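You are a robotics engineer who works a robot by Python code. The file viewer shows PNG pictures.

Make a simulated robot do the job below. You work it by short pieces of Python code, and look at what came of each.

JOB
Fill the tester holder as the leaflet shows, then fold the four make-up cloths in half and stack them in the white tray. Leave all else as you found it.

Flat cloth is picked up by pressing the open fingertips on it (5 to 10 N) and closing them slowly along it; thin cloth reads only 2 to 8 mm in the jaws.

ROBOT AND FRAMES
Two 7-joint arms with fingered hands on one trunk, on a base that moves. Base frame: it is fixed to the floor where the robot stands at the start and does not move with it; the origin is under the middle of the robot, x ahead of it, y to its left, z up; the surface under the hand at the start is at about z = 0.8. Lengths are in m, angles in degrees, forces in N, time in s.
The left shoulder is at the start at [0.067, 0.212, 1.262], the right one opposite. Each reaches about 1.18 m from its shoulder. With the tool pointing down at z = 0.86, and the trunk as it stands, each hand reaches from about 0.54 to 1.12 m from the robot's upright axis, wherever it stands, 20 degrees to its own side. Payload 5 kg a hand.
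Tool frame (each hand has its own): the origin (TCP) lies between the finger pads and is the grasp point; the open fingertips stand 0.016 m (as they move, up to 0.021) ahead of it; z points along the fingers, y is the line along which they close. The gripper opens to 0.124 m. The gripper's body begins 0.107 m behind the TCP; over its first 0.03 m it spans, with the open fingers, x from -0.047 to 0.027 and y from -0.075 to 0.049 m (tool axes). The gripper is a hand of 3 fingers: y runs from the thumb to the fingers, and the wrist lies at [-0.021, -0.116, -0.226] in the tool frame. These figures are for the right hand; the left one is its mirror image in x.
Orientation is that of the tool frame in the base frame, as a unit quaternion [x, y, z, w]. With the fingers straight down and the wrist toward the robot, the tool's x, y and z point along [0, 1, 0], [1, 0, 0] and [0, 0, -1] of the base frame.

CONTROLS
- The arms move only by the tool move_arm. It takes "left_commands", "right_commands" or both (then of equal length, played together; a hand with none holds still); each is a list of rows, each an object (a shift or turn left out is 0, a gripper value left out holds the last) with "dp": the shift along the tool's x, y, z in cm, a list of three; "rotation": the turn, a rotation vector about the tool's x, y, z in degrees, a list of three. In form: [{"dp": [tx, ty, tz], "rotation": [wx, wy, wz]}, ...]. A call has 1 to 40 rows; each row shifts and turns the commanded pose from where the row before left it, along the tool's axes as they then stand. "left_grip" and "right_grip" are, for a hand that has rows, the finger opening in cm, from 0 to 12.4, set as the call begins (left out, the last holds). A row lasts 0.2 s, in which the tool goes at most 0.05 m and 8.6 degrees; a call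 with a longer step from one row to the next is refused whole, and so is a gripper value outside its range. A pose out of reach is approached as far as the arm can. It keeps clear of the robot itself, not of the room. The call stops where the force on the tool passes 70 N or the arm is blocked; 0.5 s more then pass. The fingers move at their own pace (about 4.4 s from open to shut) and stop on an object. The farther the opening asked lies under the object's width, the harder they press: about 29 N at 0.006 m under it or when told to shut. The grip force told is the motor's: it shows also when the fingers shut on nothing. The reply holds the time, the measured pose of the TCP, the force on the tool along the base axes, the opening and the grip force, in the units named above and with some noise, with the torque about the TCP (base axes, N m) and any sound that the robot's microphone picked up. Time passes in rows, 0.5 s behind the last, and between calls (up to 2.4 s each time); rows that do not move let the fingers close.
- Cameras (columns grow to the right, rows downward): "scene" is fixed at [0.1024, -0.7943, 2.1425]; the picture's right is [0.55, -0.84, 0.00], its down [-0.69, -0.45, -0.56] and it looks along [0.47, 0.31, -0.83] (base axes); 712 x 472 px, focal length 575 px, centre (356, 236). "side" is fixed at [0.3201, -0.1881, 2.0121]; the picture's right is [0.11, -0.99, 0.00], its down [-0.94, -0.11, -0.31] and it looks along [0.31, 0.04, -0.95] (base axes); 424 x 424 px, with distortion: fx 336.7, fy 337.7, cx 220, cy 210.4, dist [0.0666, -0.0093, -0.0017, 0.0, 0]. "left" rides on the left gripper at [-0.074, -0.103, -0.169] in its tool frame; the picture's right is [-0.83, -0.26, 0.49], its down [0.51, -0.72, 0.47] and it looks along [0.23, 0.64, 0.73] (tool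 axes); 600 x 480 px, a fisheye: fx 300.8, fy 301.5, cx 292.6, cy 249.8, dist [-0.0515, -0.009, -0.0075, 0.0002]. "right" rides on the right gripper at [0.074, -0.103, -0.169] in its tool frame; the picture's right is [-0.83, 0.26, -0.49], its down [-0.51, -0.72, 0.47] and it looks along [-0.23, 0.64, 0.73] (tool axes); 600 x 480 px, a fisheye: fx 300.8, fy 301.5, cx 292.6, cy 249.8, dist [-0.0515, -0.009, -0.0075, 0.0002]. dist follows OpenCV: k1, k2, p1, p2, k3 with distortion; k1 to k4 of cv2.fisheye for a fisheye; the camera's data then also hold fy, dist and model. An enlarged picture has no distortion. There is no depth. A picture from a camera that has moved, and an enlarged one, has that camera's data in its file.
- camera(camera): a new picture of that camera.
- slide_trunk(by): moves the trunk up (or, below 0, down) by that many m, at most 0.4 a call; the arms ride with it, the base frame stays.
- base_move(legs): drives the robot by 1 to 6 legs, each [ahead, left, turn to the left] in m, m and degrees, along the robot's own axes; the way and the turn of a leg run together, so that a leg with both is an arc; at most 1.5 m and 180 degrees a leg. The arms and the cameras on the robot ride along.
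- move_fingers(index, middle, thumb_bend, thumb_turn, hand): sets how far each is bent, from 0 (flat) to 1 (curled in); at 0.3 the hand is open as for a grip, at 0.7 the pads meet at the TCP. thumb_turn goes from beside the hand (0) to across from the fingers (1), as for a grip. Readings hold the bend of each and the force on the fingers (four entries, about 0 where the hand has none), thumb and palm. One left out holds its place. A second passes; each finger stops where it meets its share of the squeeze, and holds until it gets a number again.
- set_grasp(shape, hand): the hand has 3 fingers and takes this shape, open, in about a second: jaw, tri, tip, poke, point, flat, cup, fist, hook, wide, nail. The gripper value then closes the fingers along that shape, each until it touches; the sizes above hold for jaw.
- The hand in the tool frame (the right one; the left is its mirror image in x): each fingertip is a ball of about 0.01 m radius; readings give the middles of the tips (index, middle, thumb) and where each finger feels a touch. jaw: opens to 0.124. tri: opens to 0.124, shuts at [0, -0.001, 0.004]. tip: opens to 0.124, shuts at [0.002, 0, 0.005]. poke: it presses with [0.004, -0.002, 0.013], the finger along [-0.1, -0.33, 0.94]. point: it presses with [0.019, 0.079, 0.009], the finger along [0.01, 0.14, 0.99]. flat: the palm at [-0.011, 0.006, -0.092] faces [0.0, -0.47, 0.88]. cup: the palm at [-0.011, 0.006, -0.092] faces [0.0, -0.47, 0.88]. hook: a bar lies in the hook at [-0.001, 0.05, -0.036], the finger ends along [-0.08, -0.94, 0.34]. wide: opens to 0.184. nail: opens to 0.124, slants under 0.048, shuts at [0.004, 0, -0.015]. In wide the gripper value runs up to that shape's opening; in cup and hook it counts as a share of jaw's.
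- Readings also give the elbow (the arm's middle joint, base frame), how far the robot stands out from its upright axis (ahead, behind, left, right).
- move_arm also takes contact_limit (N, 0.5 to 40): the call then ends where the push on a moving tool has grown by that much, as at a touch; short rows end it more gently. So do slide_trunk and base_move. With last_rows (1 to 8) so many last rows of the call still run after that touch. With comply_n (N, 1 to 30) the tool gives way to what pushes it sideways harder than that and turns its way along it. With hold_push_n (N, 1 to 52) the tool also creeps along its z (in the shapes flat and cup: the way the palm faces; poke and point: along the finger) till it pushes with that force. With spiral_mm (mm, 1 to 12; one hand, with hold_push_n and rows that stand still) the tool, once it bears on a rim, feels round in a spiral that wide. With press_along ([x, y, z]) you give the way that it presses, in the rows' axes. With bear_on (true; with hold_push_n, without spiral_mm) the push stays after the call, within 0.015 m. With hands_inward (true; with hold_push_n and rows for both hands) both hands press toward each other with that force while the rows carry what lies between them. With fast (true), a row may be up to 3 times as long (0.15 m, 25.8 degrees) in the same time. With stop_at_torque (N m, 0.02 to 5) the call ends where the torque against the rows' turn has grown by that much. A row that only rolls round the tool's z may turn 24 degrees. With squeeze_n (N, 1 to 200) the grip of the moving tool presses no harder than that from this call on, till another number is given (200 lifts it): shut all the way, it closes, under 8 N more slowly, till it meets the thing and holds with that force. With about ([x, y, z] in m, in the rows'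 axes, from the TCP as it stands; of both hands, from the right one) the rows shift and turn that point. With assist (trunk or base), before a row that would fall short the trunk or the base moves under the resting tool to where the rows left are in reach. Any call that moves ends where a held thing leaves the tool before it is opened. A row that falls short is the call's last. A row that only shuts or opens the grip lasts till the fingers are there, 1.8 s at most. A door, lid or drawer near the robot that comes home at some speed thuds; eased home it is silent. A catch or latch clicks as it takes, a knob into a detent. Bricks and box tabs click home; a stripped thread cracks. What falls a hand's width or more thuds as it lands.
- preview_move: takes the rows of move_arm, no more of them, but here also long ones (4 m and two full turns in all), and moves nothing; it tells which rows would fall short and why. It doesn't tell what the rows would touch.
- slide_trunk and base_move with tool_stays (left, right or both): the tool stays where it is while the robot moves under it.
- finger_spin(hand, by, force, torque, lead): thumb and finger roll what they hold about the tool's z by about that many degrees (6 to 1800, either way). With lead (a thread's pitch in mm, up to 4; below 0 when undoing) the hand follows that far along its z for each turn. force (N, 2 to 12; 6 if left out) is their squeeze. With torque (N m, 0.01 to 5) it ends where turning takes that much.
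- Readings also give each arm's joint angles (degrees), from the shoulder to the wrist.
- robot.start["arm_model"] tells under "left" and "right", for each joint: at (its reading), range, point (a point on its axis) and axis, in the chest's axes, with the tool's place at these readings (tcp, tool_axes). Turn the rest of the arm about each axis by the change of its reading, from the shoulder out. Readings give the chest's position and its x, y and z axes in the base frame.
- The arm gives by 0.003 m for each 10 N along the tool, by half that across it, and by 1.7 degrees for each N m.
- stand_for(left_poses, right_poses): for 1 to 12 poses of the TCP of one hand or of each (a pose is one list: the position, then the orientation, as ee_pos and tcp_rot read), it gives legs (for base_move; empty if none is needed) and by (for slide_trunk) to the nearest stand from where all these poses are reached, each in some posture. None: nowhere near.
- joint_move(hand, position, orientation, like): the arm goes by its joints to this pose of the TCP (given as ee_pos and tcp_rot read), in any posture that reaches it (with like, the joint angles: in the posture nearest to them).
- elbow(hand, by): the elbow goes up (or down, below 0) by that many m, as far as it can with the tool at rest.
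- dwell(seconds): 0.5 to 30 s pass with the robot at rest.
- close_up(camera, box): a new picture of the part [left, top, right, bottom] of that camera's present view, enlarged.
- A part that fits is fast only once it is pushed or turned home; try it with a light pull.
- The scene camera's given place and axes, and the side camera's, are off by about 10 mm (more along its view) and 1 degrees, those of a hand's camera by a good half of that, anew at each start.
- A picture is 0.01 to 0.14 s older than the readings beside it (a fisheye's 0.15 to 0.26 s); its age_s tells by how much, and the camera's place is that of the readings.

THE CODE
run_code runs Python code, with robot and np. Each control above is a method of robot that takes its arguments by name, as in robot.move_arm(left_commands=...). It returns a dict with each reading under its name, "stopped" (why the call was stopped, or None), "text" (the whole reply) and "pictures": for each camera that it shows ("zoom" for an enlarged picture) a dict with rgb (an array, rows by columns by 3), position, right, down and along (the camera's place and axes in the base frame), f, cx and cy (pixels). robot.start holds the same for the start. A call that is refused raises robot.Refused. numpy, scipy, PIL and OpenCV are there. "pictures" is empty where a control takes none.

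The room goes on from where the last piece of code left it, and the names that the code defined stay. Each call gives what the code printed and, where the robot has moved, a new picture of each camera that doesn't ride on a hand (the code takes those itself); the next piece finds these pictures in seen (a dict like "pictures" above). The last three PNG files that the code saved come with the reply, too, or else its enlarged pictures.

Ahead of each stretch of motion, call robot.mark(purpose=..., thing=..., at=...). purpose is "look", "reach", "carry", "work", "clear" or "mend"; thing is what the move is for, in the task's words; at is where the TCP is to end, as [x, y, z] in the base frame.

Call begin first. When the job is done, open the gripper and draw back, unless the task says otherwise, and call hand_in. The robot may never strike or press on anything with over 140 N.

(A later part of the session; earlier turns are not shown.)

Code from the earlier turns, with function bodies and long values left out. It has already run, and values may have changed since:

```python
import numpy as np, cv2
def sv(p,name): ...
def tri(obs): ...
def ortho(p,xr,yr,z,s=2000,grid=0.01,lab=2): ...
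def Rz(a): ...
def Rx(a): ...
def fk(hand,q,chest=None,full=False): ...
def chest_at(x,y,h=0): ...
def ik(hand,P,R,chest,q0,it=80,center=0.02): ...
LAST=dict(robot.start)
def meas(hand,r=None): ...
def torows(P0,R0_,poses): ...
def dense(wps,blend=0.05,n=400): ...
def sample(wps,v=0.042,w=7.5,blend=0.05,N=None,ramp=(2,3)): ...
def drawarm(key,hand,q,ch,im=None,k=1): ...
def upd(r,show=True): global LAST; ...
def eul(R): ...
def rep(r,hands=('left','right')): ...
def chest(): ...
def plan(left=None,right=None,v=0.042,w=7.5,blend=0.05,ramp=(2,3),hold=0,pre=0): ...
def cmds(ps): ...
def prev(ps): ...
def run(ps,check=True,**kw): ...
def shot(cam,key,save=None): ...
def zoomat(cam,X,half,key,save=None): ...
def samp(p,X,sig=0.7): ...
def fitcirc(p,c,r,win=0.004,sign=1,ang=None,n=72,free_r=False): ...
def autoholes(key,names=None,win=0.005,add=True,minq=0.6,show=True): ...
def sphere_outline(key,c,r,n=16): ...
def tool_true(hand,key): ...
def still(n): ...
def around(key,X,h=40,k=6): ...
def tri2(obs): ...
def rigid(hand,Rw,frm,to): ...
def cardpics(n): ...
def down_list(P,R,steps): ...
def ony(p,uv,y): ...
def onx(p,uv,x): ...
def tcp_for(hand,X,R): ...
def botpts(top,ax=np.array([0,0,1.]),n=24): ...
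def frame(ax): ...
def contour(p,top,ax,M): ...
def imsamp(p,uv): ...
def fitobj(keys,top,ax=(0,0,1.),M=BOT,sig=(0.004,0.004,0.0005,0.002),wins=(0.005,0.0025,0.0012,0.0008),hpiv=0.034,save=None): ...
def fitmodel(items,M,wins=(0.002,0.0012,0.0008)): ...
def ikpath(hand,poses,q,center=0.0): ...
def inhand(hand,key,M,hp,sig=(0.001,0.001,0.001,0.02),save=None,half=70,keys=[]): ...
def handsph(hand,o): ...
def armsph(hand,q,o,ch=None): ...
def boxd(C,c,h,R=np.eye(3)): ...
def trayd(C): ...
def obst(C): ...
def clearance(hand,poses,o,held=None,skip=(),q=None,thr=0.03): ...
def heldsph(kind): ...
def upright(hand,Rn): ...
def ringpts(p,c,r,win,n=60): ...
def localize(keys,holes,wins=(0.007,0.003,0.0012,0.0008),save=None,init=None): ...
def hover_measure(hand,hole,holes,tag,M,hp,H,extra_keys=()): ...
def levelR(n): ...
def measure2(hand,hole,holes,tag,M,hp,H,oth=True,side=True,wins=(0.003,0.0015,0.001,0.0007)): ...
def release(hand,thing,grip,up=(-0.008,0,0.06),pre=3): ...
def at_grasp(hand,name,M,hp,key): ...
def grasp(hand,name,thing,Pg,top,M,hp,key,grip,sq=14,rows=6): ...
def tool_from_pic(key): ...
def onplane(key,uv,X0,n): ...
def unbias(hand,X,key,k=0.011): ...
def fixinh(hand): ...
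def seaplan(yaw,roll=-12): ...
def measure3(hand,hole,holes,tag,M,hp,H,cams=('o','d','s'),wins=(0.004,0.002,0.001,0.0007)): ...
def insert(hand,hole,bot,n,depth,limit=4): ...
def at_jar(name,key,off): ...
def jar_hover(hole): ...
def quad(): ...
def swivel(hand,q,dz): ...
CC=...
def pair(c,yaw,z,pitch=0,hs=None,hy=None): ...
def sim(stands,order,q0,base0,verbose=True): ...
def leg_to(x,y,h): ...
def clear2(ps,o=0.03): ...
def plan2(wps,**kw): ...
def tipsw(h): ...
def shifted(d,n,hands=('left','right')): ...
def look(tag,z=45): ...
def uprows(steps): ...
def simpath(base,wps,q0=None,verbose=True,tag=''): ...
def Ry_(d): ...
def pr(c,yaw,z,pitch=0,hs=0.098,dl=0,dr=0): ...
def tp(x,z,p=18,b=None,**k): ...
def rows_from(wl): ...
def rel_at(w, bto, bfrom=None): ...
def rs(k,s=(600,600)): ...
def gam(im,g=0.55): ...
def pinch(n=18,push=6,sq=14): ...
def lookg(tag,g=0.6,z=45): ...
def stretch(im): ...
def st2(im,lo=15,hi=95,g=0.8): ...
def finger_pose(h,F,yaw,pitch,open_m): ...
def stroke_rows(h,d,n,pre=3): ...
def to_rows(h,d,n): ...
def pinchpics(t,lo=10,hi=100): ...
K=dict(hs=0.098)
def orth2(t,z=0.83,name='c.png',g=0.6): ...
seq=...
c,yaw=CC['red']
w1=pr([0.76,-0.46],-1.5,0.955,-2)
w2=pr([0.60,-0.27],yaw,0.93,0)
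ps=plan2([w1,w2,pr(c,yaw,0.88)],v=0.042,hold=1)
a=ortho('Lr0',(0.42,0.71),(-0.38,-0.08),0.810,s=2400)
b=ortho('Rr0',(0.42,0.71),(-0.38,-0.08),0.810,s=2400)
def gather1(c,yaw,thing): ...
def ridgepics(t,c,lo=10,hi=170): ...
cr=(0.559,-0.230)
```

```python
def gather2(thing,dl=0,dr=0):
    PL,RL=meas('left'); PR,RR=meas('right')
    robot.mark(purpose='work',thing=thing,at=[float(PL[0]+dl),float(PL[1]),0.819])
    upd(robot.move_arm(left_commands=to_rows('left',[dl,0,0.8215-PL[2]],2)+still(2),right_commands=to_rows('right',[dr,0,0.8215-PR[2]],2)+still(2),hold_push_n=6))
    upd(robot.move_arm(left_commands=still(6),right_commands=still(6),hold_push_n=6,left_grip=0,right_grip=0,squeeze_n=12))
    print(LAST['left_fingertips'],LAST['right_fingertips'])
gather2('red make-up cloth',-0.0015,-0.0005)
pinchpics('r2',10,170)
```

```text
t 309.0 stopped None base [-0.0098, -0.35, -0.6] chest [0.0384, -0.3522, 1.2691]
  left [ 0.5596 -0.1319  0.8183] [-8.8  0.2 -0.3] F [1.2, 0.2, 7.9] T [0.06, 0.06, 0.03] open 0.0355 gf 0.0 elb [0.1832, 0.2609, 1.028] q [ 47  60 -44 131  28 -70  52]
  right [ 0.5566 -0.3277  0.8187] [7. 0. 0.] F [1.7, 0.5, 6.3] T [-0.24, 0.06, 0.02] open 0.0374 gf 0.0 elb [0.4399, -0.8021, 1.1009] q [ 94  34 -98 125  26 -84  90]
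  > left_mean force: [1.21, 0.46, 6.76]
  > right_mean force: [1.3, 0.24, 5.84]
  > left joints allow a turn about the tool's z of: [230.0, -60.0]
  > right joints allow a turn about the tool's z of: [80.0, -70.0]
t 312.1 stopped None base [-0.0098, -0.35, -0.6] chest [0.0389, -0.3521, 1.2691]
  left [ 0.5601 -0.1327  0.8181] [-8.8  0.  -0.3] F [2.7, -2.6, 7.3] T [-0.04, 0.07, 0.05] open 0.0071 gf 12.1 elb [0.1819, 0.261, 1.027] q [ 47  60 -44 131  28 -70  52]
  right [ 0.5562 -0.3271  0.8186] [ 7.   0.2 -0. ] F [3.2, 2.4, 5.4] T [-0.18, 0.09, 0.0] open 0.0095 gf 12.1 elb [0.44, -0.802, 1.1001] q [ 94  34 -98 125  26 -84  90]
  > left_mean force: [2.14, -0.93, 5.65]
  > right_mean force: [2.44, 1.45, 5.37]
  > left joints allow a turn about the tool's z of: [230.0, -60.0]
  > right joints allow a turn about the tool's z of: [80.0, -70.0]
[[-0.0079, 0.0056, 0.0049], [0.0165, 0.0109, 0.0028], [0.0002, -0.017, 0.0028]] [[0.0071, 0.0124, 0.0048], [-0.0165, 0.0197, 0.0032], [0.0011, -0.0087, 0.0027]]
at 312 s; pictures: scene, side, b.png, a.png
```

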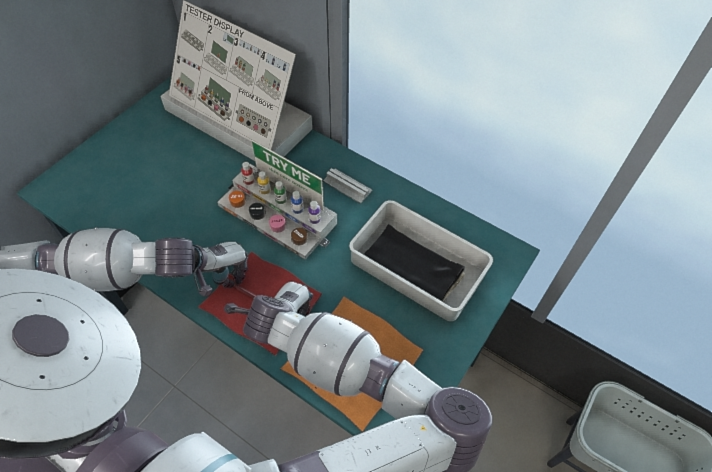

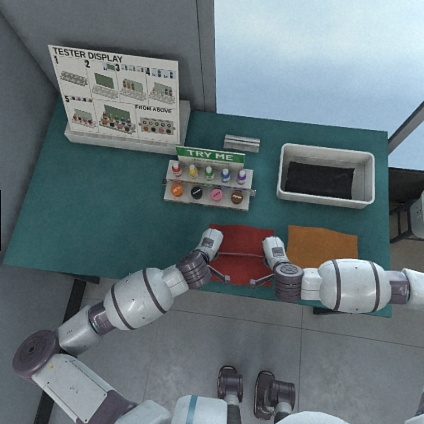

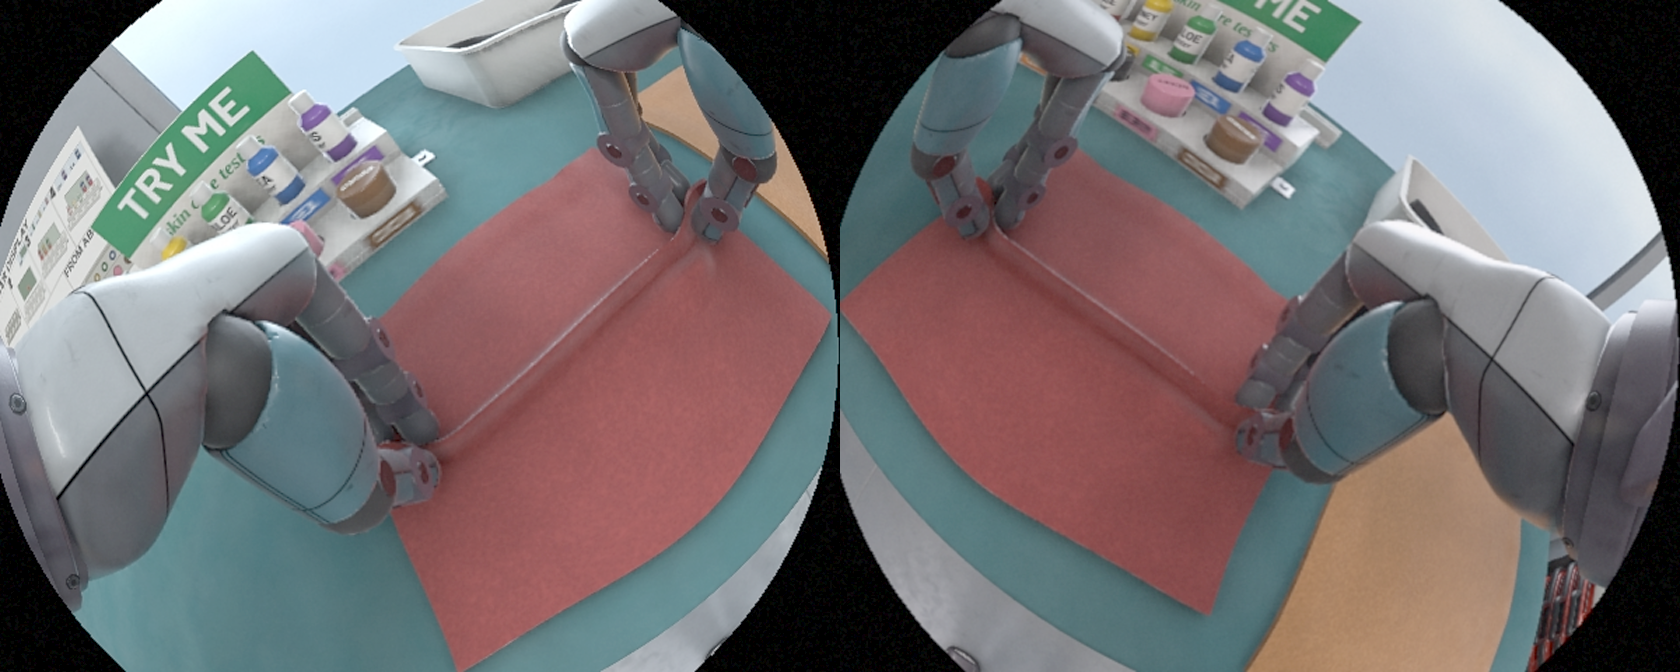

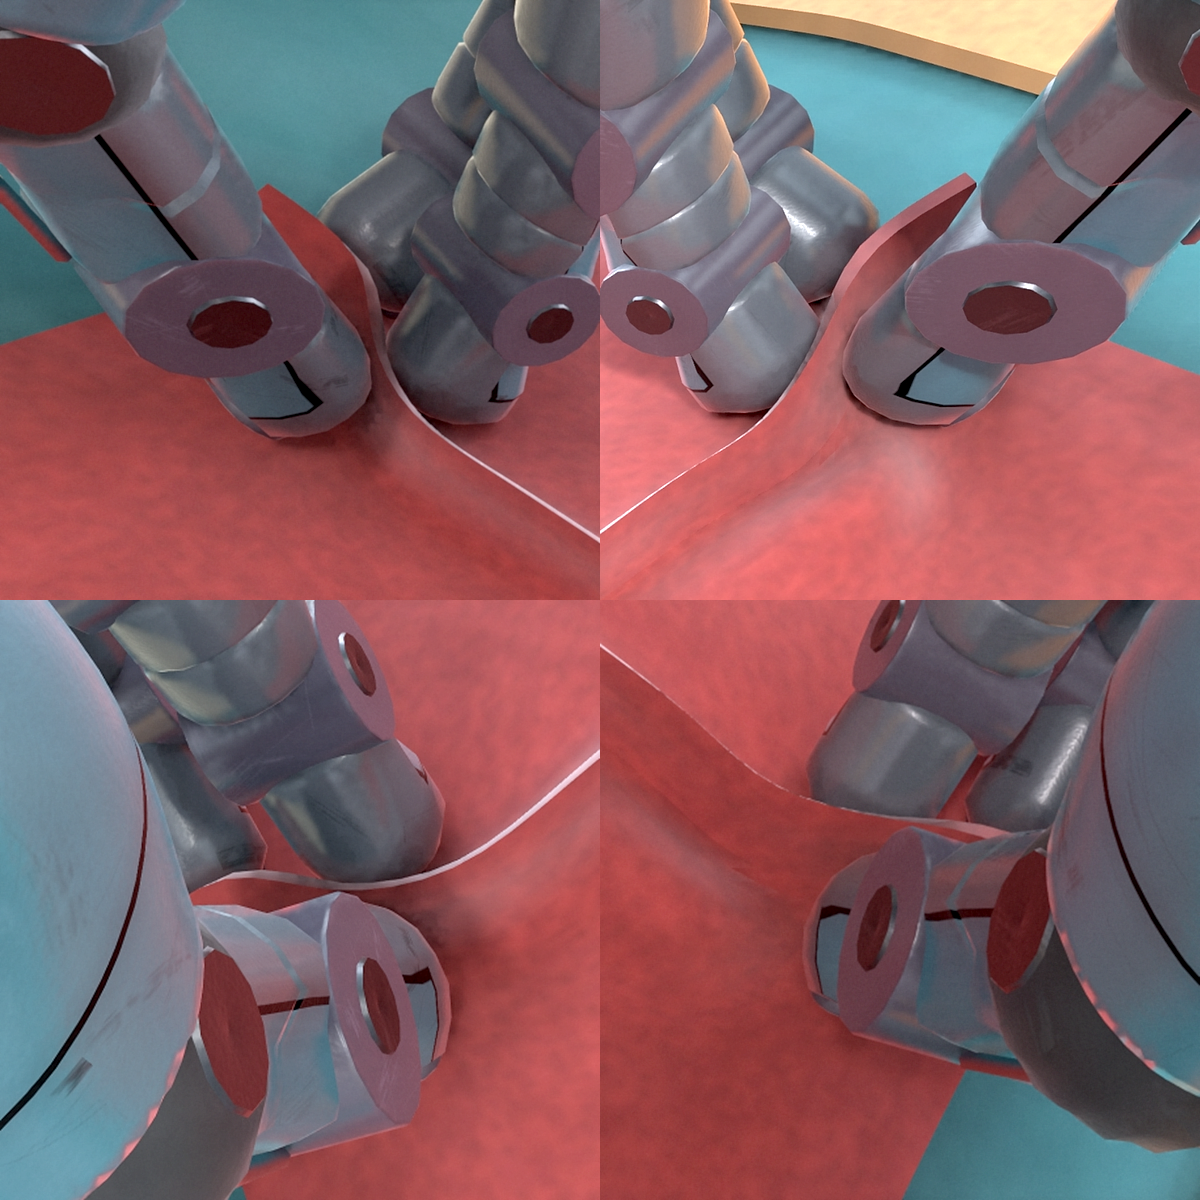

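```python
robot.mark(purpose='carry',thing='red make-up cloth',at=[0.56,-0.132,0.955])
LIFT=[0.002,0.002,0.004,0.007,0.012,0.018,0.022,0.024,0.022,0.016,0.008,0]
upd(robot.move_arm(left_commands=uprows(LIFT),right_commands=uprows(LIFT)))
print(LAST['left_fingertips'],LAST['right_fingertips'])
pinchpics('r3',10,170)
```

```text
t 314.8 stopped None base [-0.0098, -0.35, -0.6] chest [0.0394, -0.3517, 1.2687]
  left [ 0.5589 -0.1324  0.9519] [-8.8  0.1 -0.1] F [0.4, -0.7, 0.2] T [-0.05, 0.07, 0.01] open 0.0 gf 11.9 elb [0.219, 0.269, 1.067] q [ 58  62 -38 138  43 -83  51]
  right [ 0.5564 -0.3275  0.9538] [7.  0.2 0.2] F [0.8, 1.8, 0.4] T [-0.24, 0.17, -0.03] open 0.0094 gf 11.6 elb [0.4591, -0.806, 1.1681] q [102  34 -89 131  41 -91  88]
  > left joints allow a turn about the tool's z of: [230.0, -100.0]
  > right joints allow a turn about the tool's z of: [80.0, -250.0]
[[-0.01, 0.0035, 0.0046], [0.0158, 0.0068, 0.0028], [-0.0009, -0.0163, 0.0037]] [[0.0071, 0.0124, 0.0048], [-0.0151, 0.0199, 0.004], [0.0011, -0.0087, 0.0027]]
at 317 s; pictures: scene, side, b.png, a.png
```

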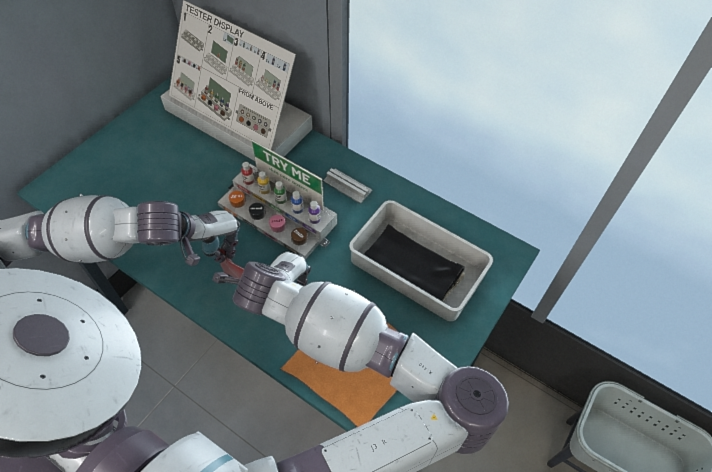

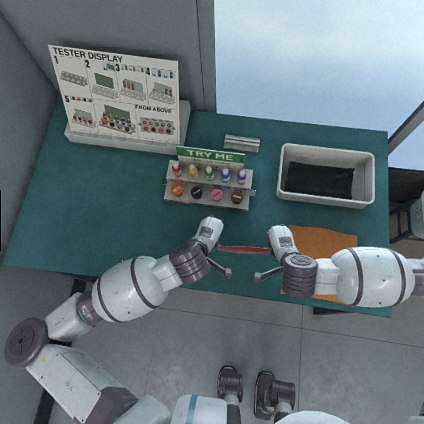

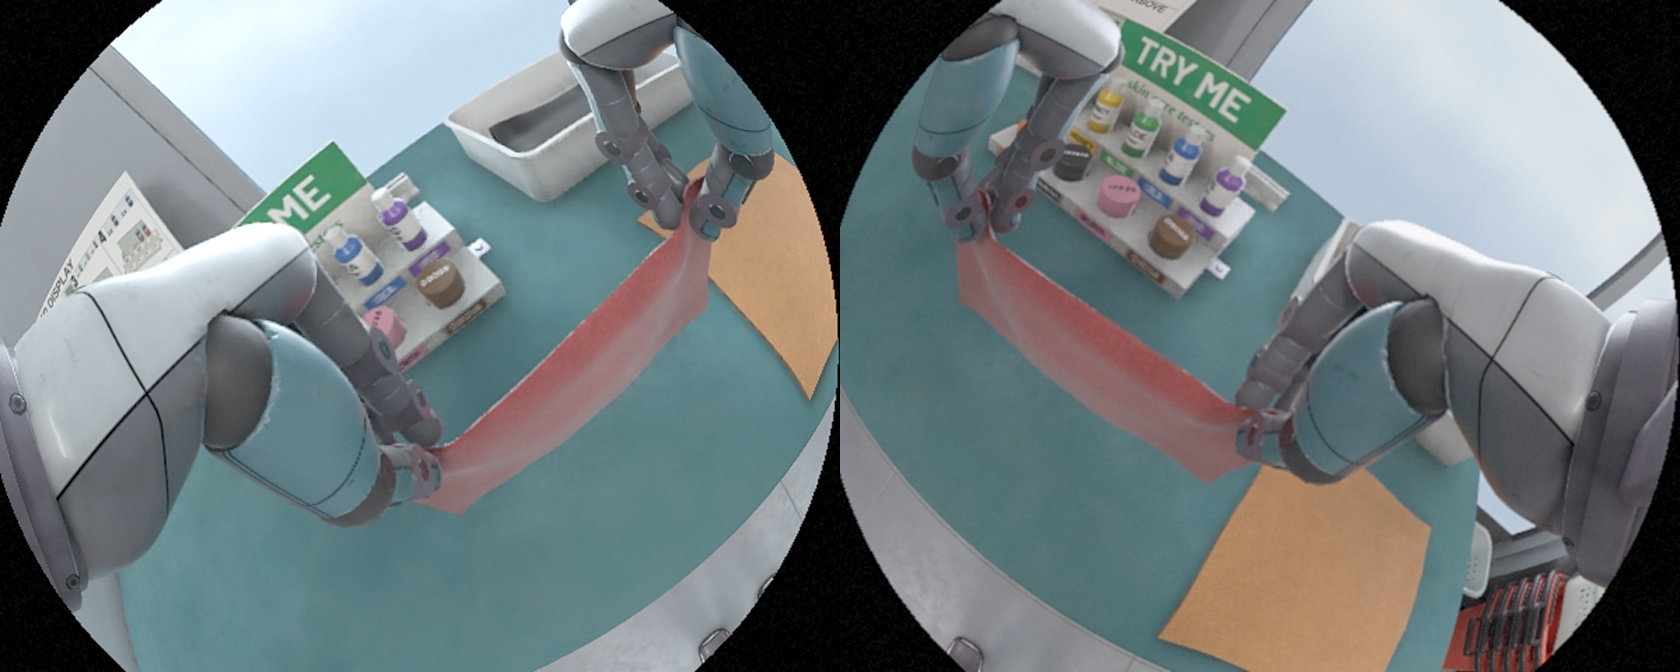

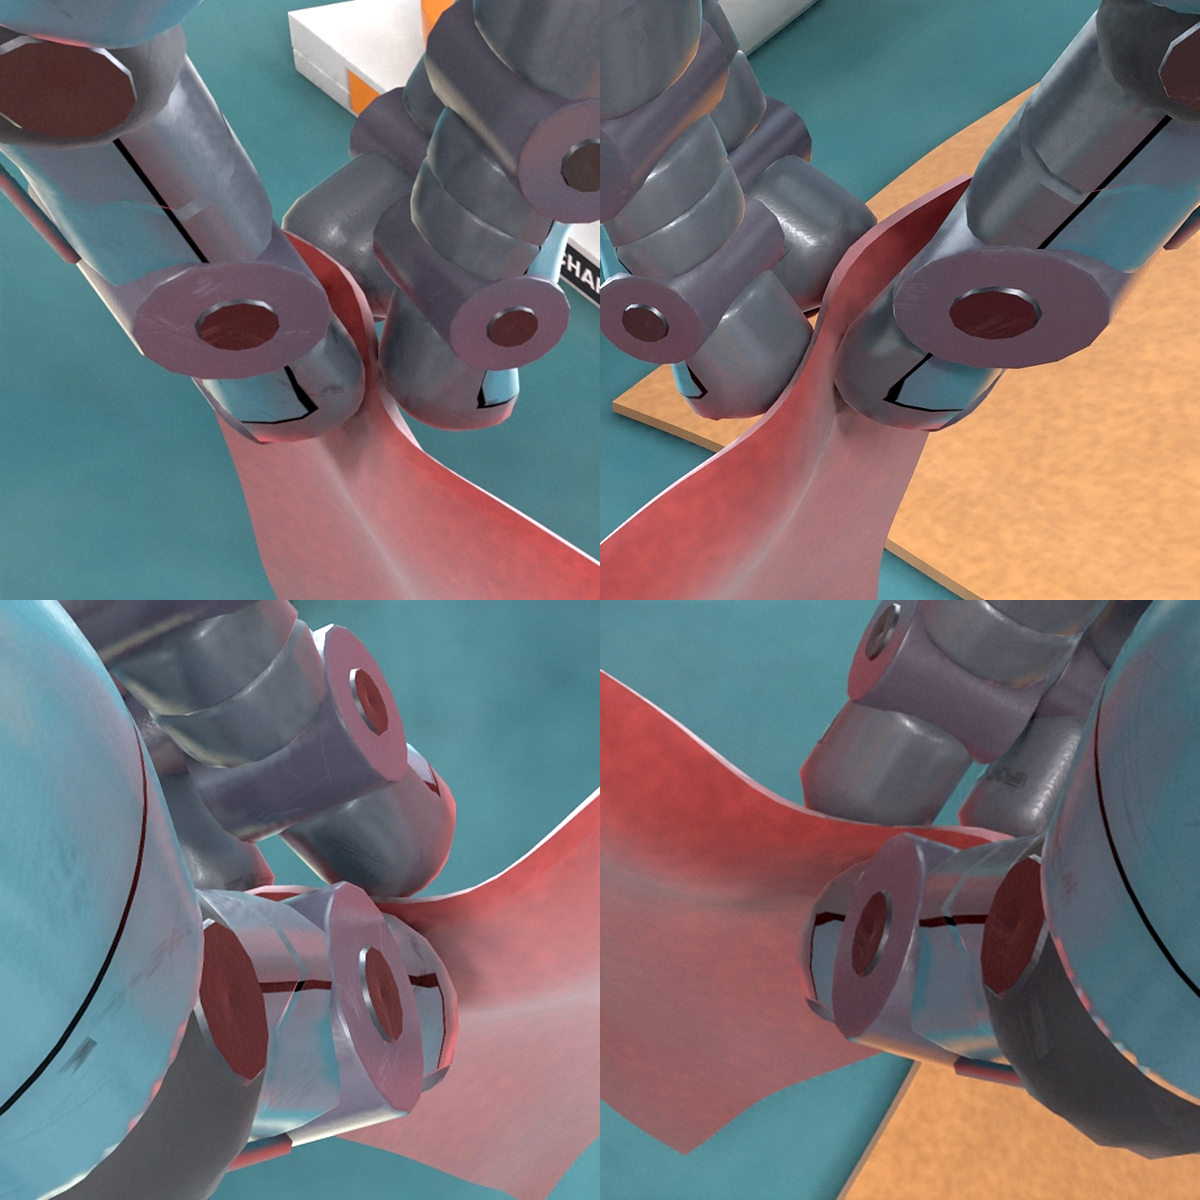

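```python
from scipy.interpolate import PchipInterpolator
def cur_params():
    PL,RL=meas('left'); PR,RR=meas('right'); c=(PL+PR)/2
    yaw=(eul(RL)[0]+eul(RR)[0])/2; f=Rz(yaw)@np.array([1.,0,0]); u=Rz(yaw)@np.array([0,1.,0])
    return [c[0],c[1],c[2],yaw,(eul(RL)[2]+eul(RR)[2])/2,(PL-PR)@u/2,(PL-PR)@f/2]
def keyrows(keys,hold=0):
    # keys: (row, x,y,z,yaw,pitch,hs,dl)
    t=[-1,0]+[k[0] for k in keys]+[keys[-1][0]+1]; p0=cur_params(); V=np.array([p0,p0]+[list(k[1:]) for k in keys]+[list(keys[-1][1:])],float)
    f=PchipInterpolator(t,V,axis=0); W=[]
    for i in list(range(1,keys[-1][0]+1))+[keys[-1][0]]*hold:
        x,y,z,yaw,p,hs,dl=f(i); W.append(pr((x,y),yaw,z,p,hs=hs,dl=dl,dr=-dl))
    return rows_from(W)
print(np.round(cur_params(),4))
TY=-0.507; hs=0.0965; dl=0.0045
robot.mark(purpose='carry',thing='red make-up cloth',at=[0.905,-0.411,0.872])
keys=[(6,0.60,-0.37,0.968,-1.5,5,hs,dl),(12,0.70,TY+0.008,0.962,-1.5,13,hs,dl),(15,0.755,TY+0.003,0.943,-1.5,17,hs,dl),(18,0.803,TY+0.002,0.926,-1.5,18,hs,dl),(22,0.842,TY,0.893,-1.5,17,hs,dl),(26,0.878,TY,0.876,-1.5,14,hs,dl),(30,0.900,TY-0.001,0.872,-1.5,10,hs,dl)]
ps=keyrows(keys,1)
print(max(np.linalg.norm(a[0]-b[0]) for a,b in zip(ps['left'],ps['left'][1:])))
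clear2(ps,0.005)
r=run(ps)
print(LAST['left_fingertips'],LAST['right_fingertips'])
lookg('r4',0.8); orth2('r4',0.84,g=0.8)
```

```text
[ 0.5576 -0.23    0.9528 -0.8948  0.0386  0.0976 -0.0003]
0.03274541718767097
{'wall': 0.294, 'arms': 0.036, 'err': 0.0, 'lim': 6.507} {('l', 'tray'): (0.01, 'hand', 29), ('r', 'tray'): (0.017, 'hand', 29)} L [ 88   9 -55  62  38 -77  33] R [102  40 -86  73  69 -58  31]
preview 31 rows: every row is in reach
t 323.0 stopped None base [-0.0098, -0.35, -0.6] chest [0.0392, -0.3516, 1.2693]
  left [ 0.9062 -0.4132  0.8721] [-9.8 -1.4  9.7] F [0.5, -0.3, 0.0] T [0.05, 0.09, 0.02] open 0.0 gf 11.9 elb [0.4911, -0.1012, 1.056] q [ 87   9 -55  62  38 -76  33]
  right [ 0.894  -0.6034  0.8706] [ 6.4  1.5 10.2] F [0.7, 1.0, 0.8] T [-0.31, 0.17, -0.01] open 0.0087 gf 12.2 elb [0.4349, -0.8429, 1.1711] q [102  40 -85  72  69 -59  30]
  > left joints allow a turn about the tool's z of: [70.0, -80.0]
  > right joints allow a turn about the tool's z of: [100.0, -80.0]
[[-0.0099, 0.0028, 0.0045], [0.0158, 0.0068, 0.0028], [0.0002, -0.0168, 0.0042]] [[0.0094, 0.0124, 0.0055], [-0.0151, 0.0199, 0.004], [0.0005, -0.0089, 0.003]]
at 323 s; pictures: scene, side, b.png, a.png, c.png
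```

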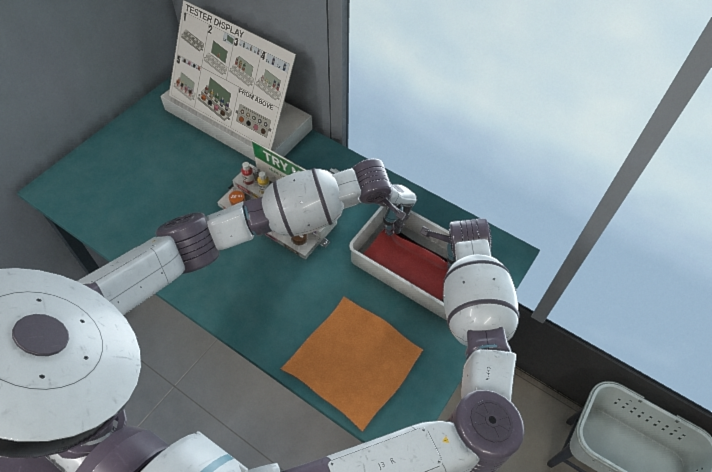

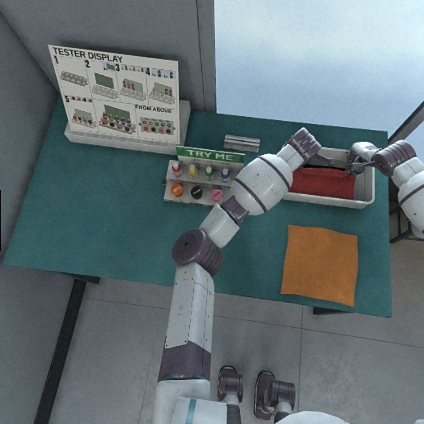

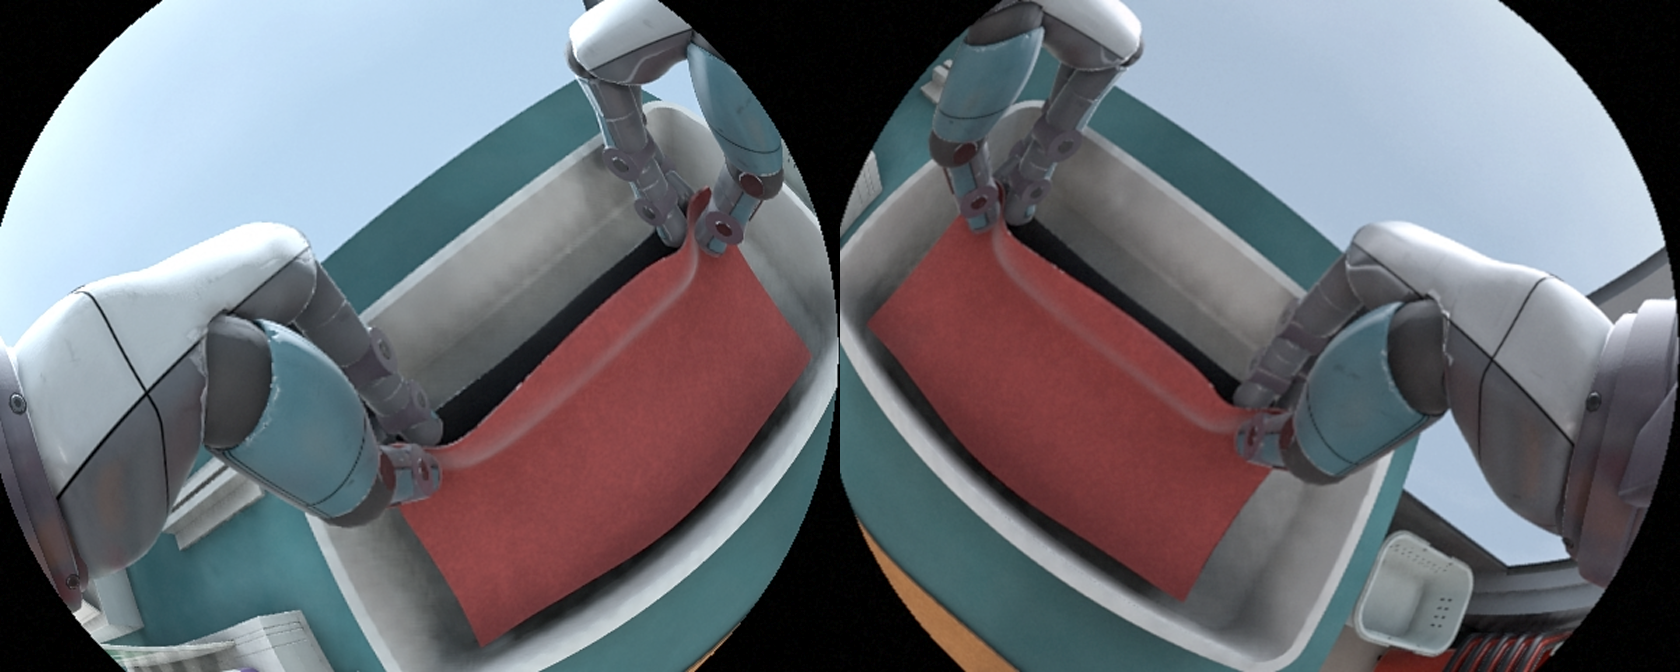

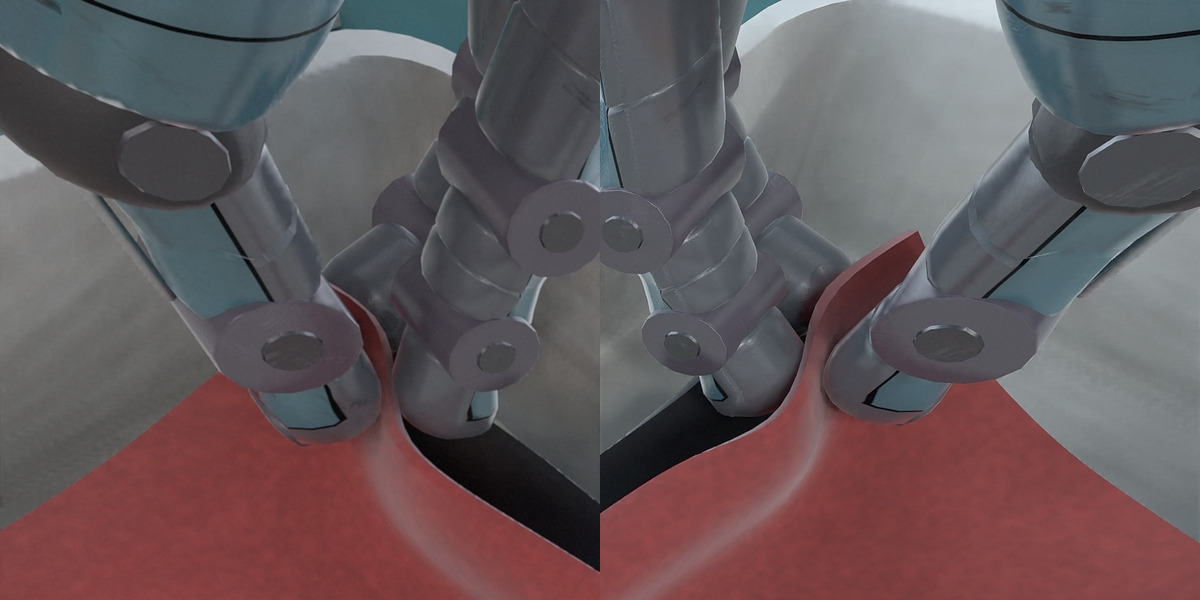

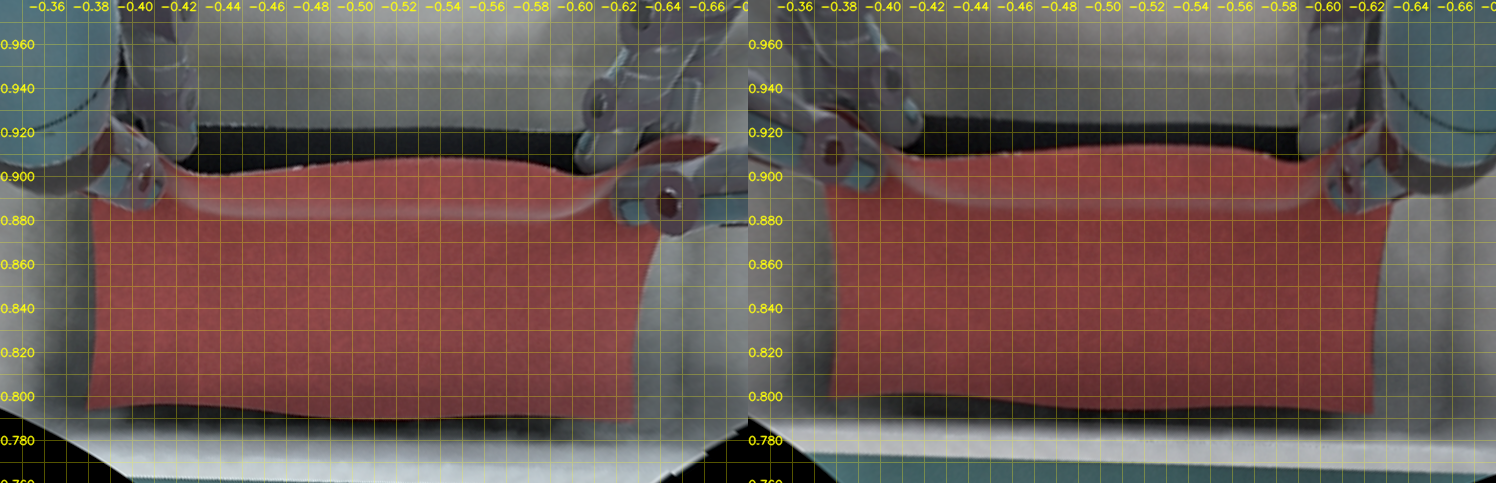

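```python
robot.mark(purpose='carry',thing='red make-up cloth',at=[0.915,-0.413,0.869])
K=dict(hs=0.0965,dl=0.003,dr=-0.003)
ps=plan2([tp(0.910,0.869,6,**K)],v=0.006,ramp=(1,1))
r=run(ps)
robot.mark(purpose='clear',thing='red make-up cloth',at=[0.89,-0.412,0.94])
seq=[(0.911,0.869,4),(0.912,0.869,1),(0.913,0.869,-2),(0.915,0.870,-6),(0.918,0.872,-10),(0.920,0.879,-12),(0.920,0.892,-12),(0.914,0.91,-9),(0.902,0.93,-5),(0.89,0.94,-3),(0.89,0.94,-3)]
ps=rows_from([tp(*s,**K) for s in seq])
r=run(ps,left_grip=1.8,right_grip=2.2)
lookg('r5',0.8); orth2('r5',0.84,g=0.8)
zoomat('left',np.array([0.85,-0.47,0.84]),110,'n1'); zoomat('right',np.array([0.85,-0.54,0.84]),110,'n2')
sv(gam(np.hstack([rs('n1',(800,800)),rs('n2',(800,800))]),0.7),'a.png')
```

```text
preview 3 rows: every row is in reach
t 324.1 stopped None base [-0.0098, -0.35, -0.6] chest [0.0394, -0.3514, 1.2693]
  left [ 0.9155 -0.4113  0.8684] [-9.4 -1.   5.9] F [0.6, -0.5, -0.1] T [0.03, 0.09, 0.02] open 0.0 gf 11.8 elb [0.4871, -0.0949, 1.0491] q [ 86   9 -56  64  35 -74  34]
  right [ 0.9046 -0.6047  0.8689] [6.5 0.9 5.7] F [0.7, 0.8, 0.4] T [-0.2, 0.16, -0.01] open 0.0087 gf 11.9 elb [0.429, -0.8491, 1.1669] q [101  40 -85  74  65 -55  33]
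  > left joints allow a turn about the tool's z of: [70.0, -80.0]
  > right joints allow a turn about the tool's z of: [100.0, -80.0]
preview 11 rows: every row is in reach
t 326.8 stopped None base [-0.0098, -0.35, -0.6] chest [0.0399, -0.352, 1.2691]
  left [ 0.8953 -0.4118  0.9401] [-9.2  0.5 -2.8] F [0.9, 0.1, 0.1] T [-0.01, 0.15, -0.03] open 0.0184 gf 0.0 elb [0.482, -0.0571, 1.049] q [ 86  14 -56  79  29 -77  41]
  right [ 0.885  -0.6039  0.9397] [ 6.7 -0.5 -2.7] F [1.0, 0.7, 0.5] T [-0.23, 0.18, -0.02] open 0.023 gf 0.0 elb [0.399, -0.892, 1.192] q [104  47 -85  87  56 -54  42]
  > left joints allow a turn about the tool's z of: [110.0, -110.0]
  > right joints allow a turn about the tool's z of: [160.0, -120.0]
at 327 s; pictures: scene, side, b.png, c.png, a.png
```

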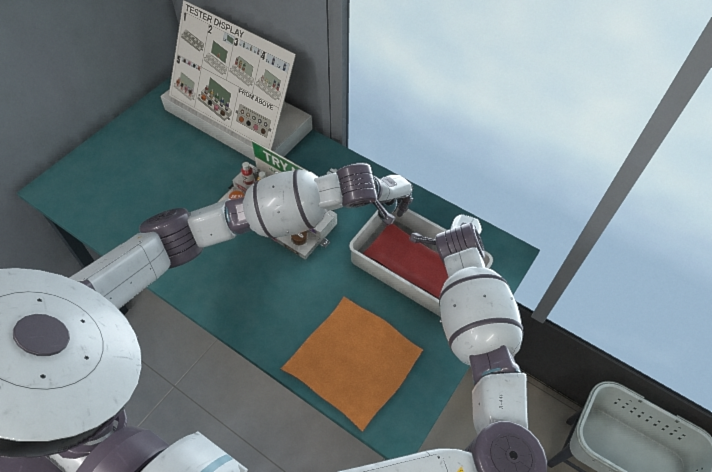

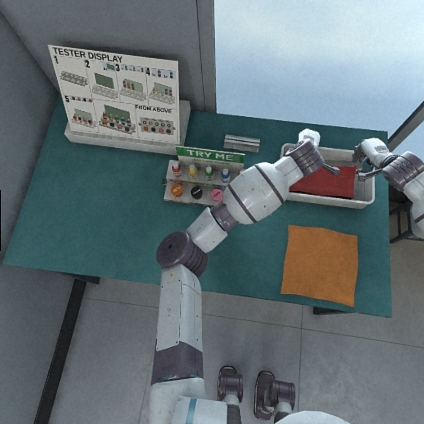

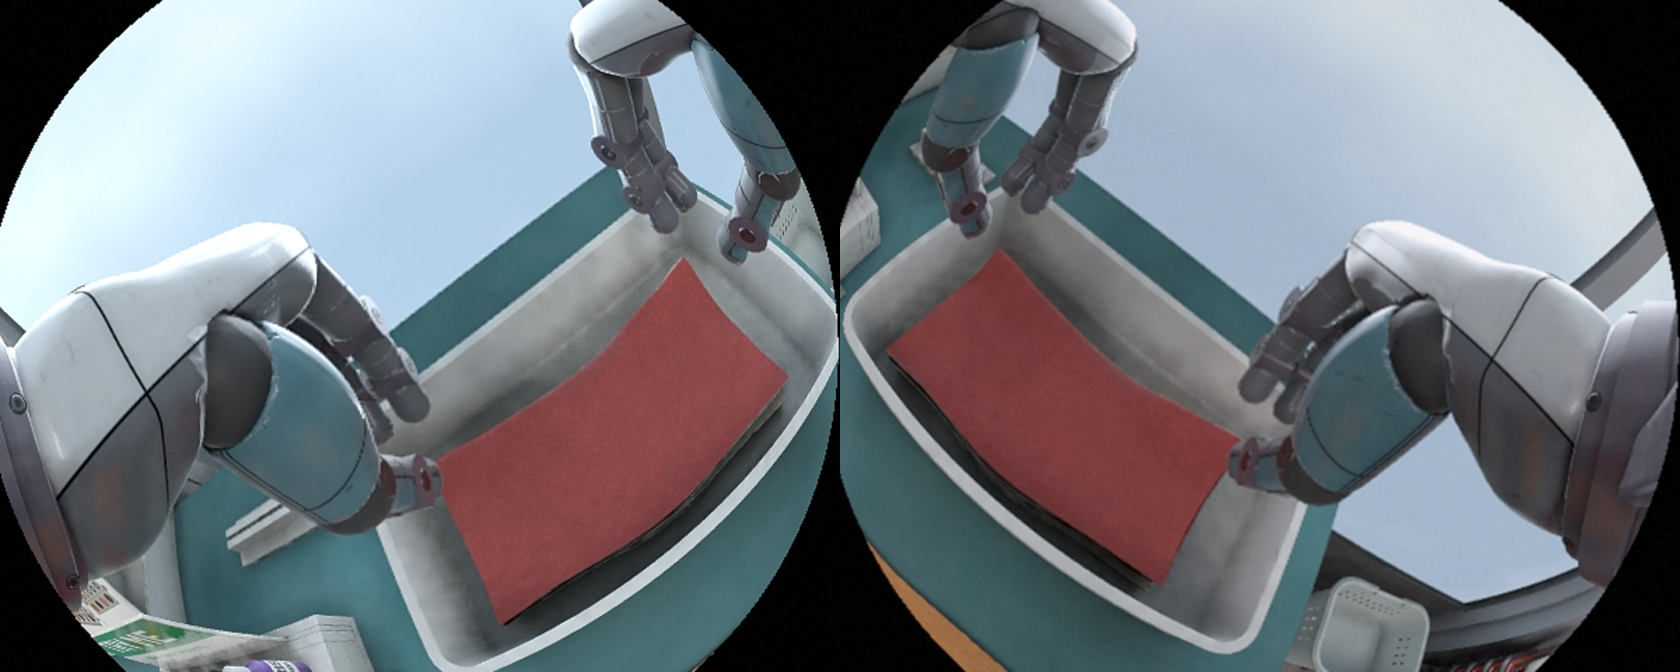

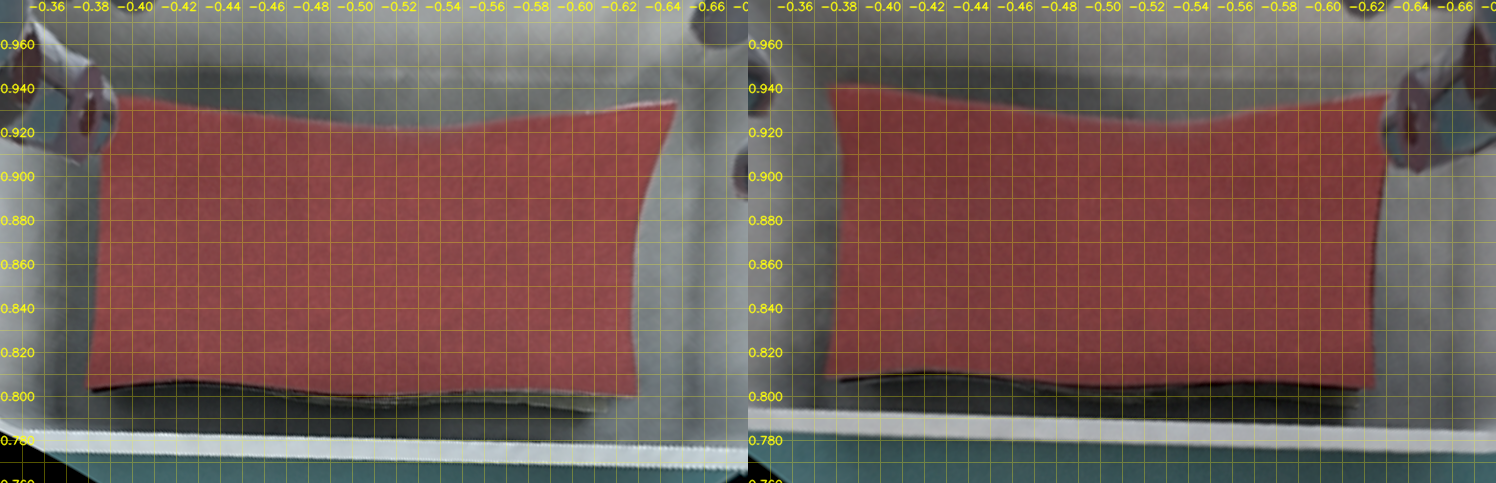

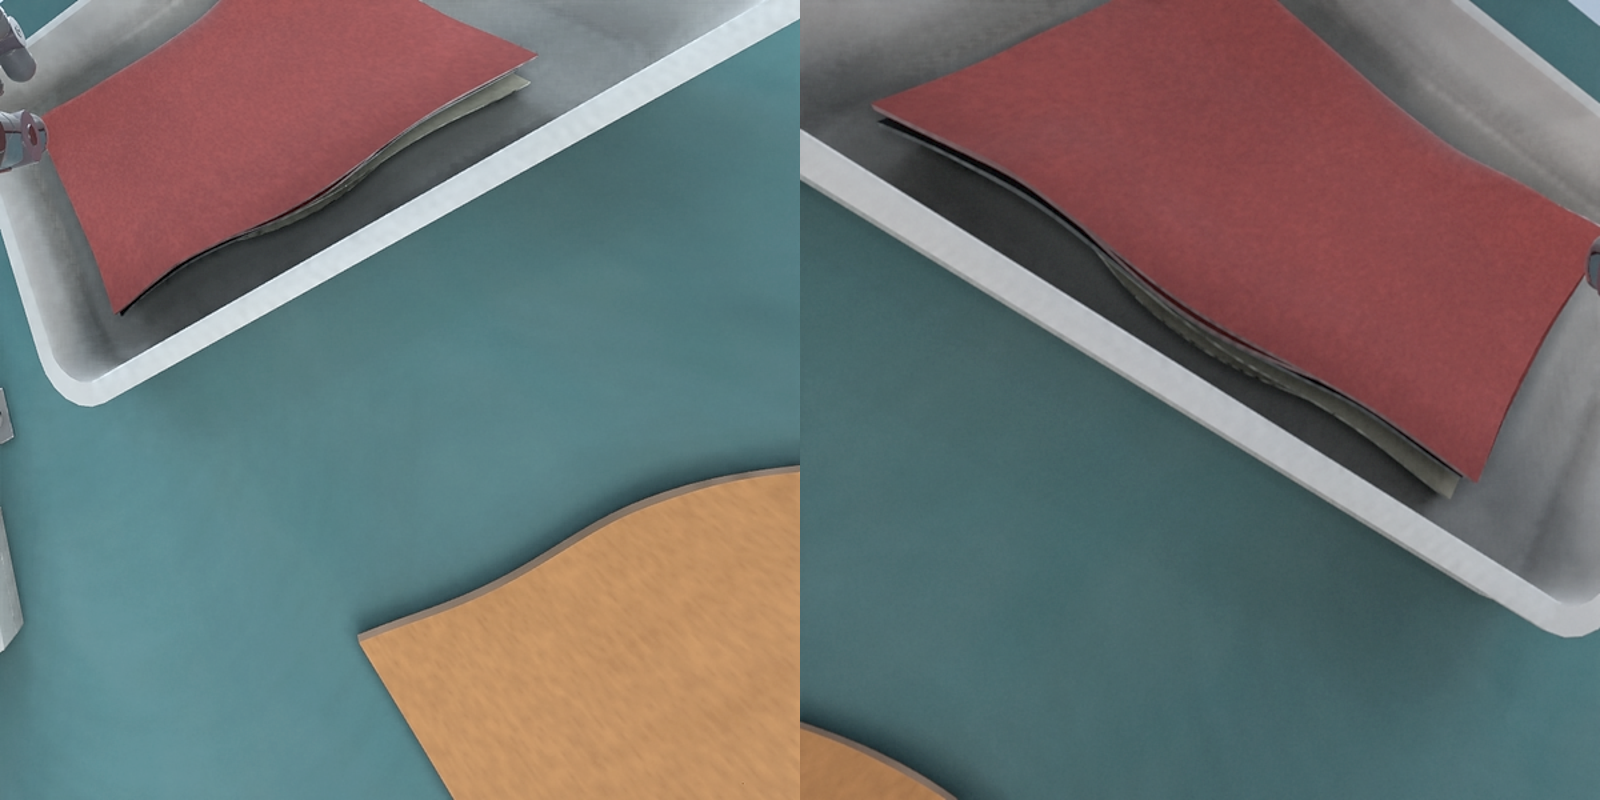

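```python
for nm,l,rr in(('NL',(501,623),(48,355)),('NR',(788,376),(320,583)),('FR',(682,256),(400,440))):
    print(nm,tri([('Lr5',(l[0]/1.4,l[1]/1.4)),('Rr5',(rr[0]/1.4,rr[1]/1.4))]))
c,yaw=CC['orange']
robot.mark(purpose='reach',thing='orange make-up cloth',at=[0.561,-0.419,0.82])
w1=pr([0.70,-0.512],-2,0.945,-1); w1['b']=0.08
ps=plan2([w1,pr(c,yaw,0.88)],v=0.042,hold=1)
clear2(ps,0.016)
r=run(ps,left_grip=3.2,right_grip=3.2)
shot('left','Lo0'); shot('right','Ro0')
a=ortho('Lo0',(0.41,0.70),(-0.67,-0.37),0.810,s=2400)
b=ortho('Ro0',(0.41,0.70),(-0.67,-0.37),0.810,s=2400)
sv(np.hstack([a,b]),'a.png')
```

```text
NL [ 0.8055 -0.3817  0.844 ]
NR [ 0.7998 -0.6149  0.864 ]
FR [ 0.9059 -0.6148  0.8867]
{'wall': 0.528, 'arms': 0.034, 'err': 0.0, 'lim': 9.03} {('r', 'tray'): (0.039, 'hand', 2)} L [  68   25  -64  126   19 -100   62] R [ 93  74 -89 135  36 -63  69]
preview 12 rows: every row is in reach
t 329.3 stopped None base [-0.0098, -0.35, -0.6] chest [0.0391, -0.3518, 1.2686]
  left [ 0.5608 -0.4167  0.8805] [-11.1   0.   -0.3] F [0.3, 0.1, -0.3] T [-0.02, 0.02, 0.0] open 0.0309 gf 0.2 elb [0.3739, 0.0309, 0.9419] q [ 68  25 -63 126  19 -99  62]
  right [ 0.5508 -0.6141  0.8799] [ 5.2 -0.  -0.6] F [0.7, 0.7, 0.8] T [-0.26, 0.17, -0.03] open 0.0321 gf 0.1 elb [0.206, -1.0139, 1.194] q [ 92  74 -89 135  35 -62  69]
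  > left joints allow a turn about the tool's z of: [250.0, -20.0]
  > right joints allow a turn about the tool's z of: [100.0, -230.0]
at 329 s; pictures: scene, side, a.png
```

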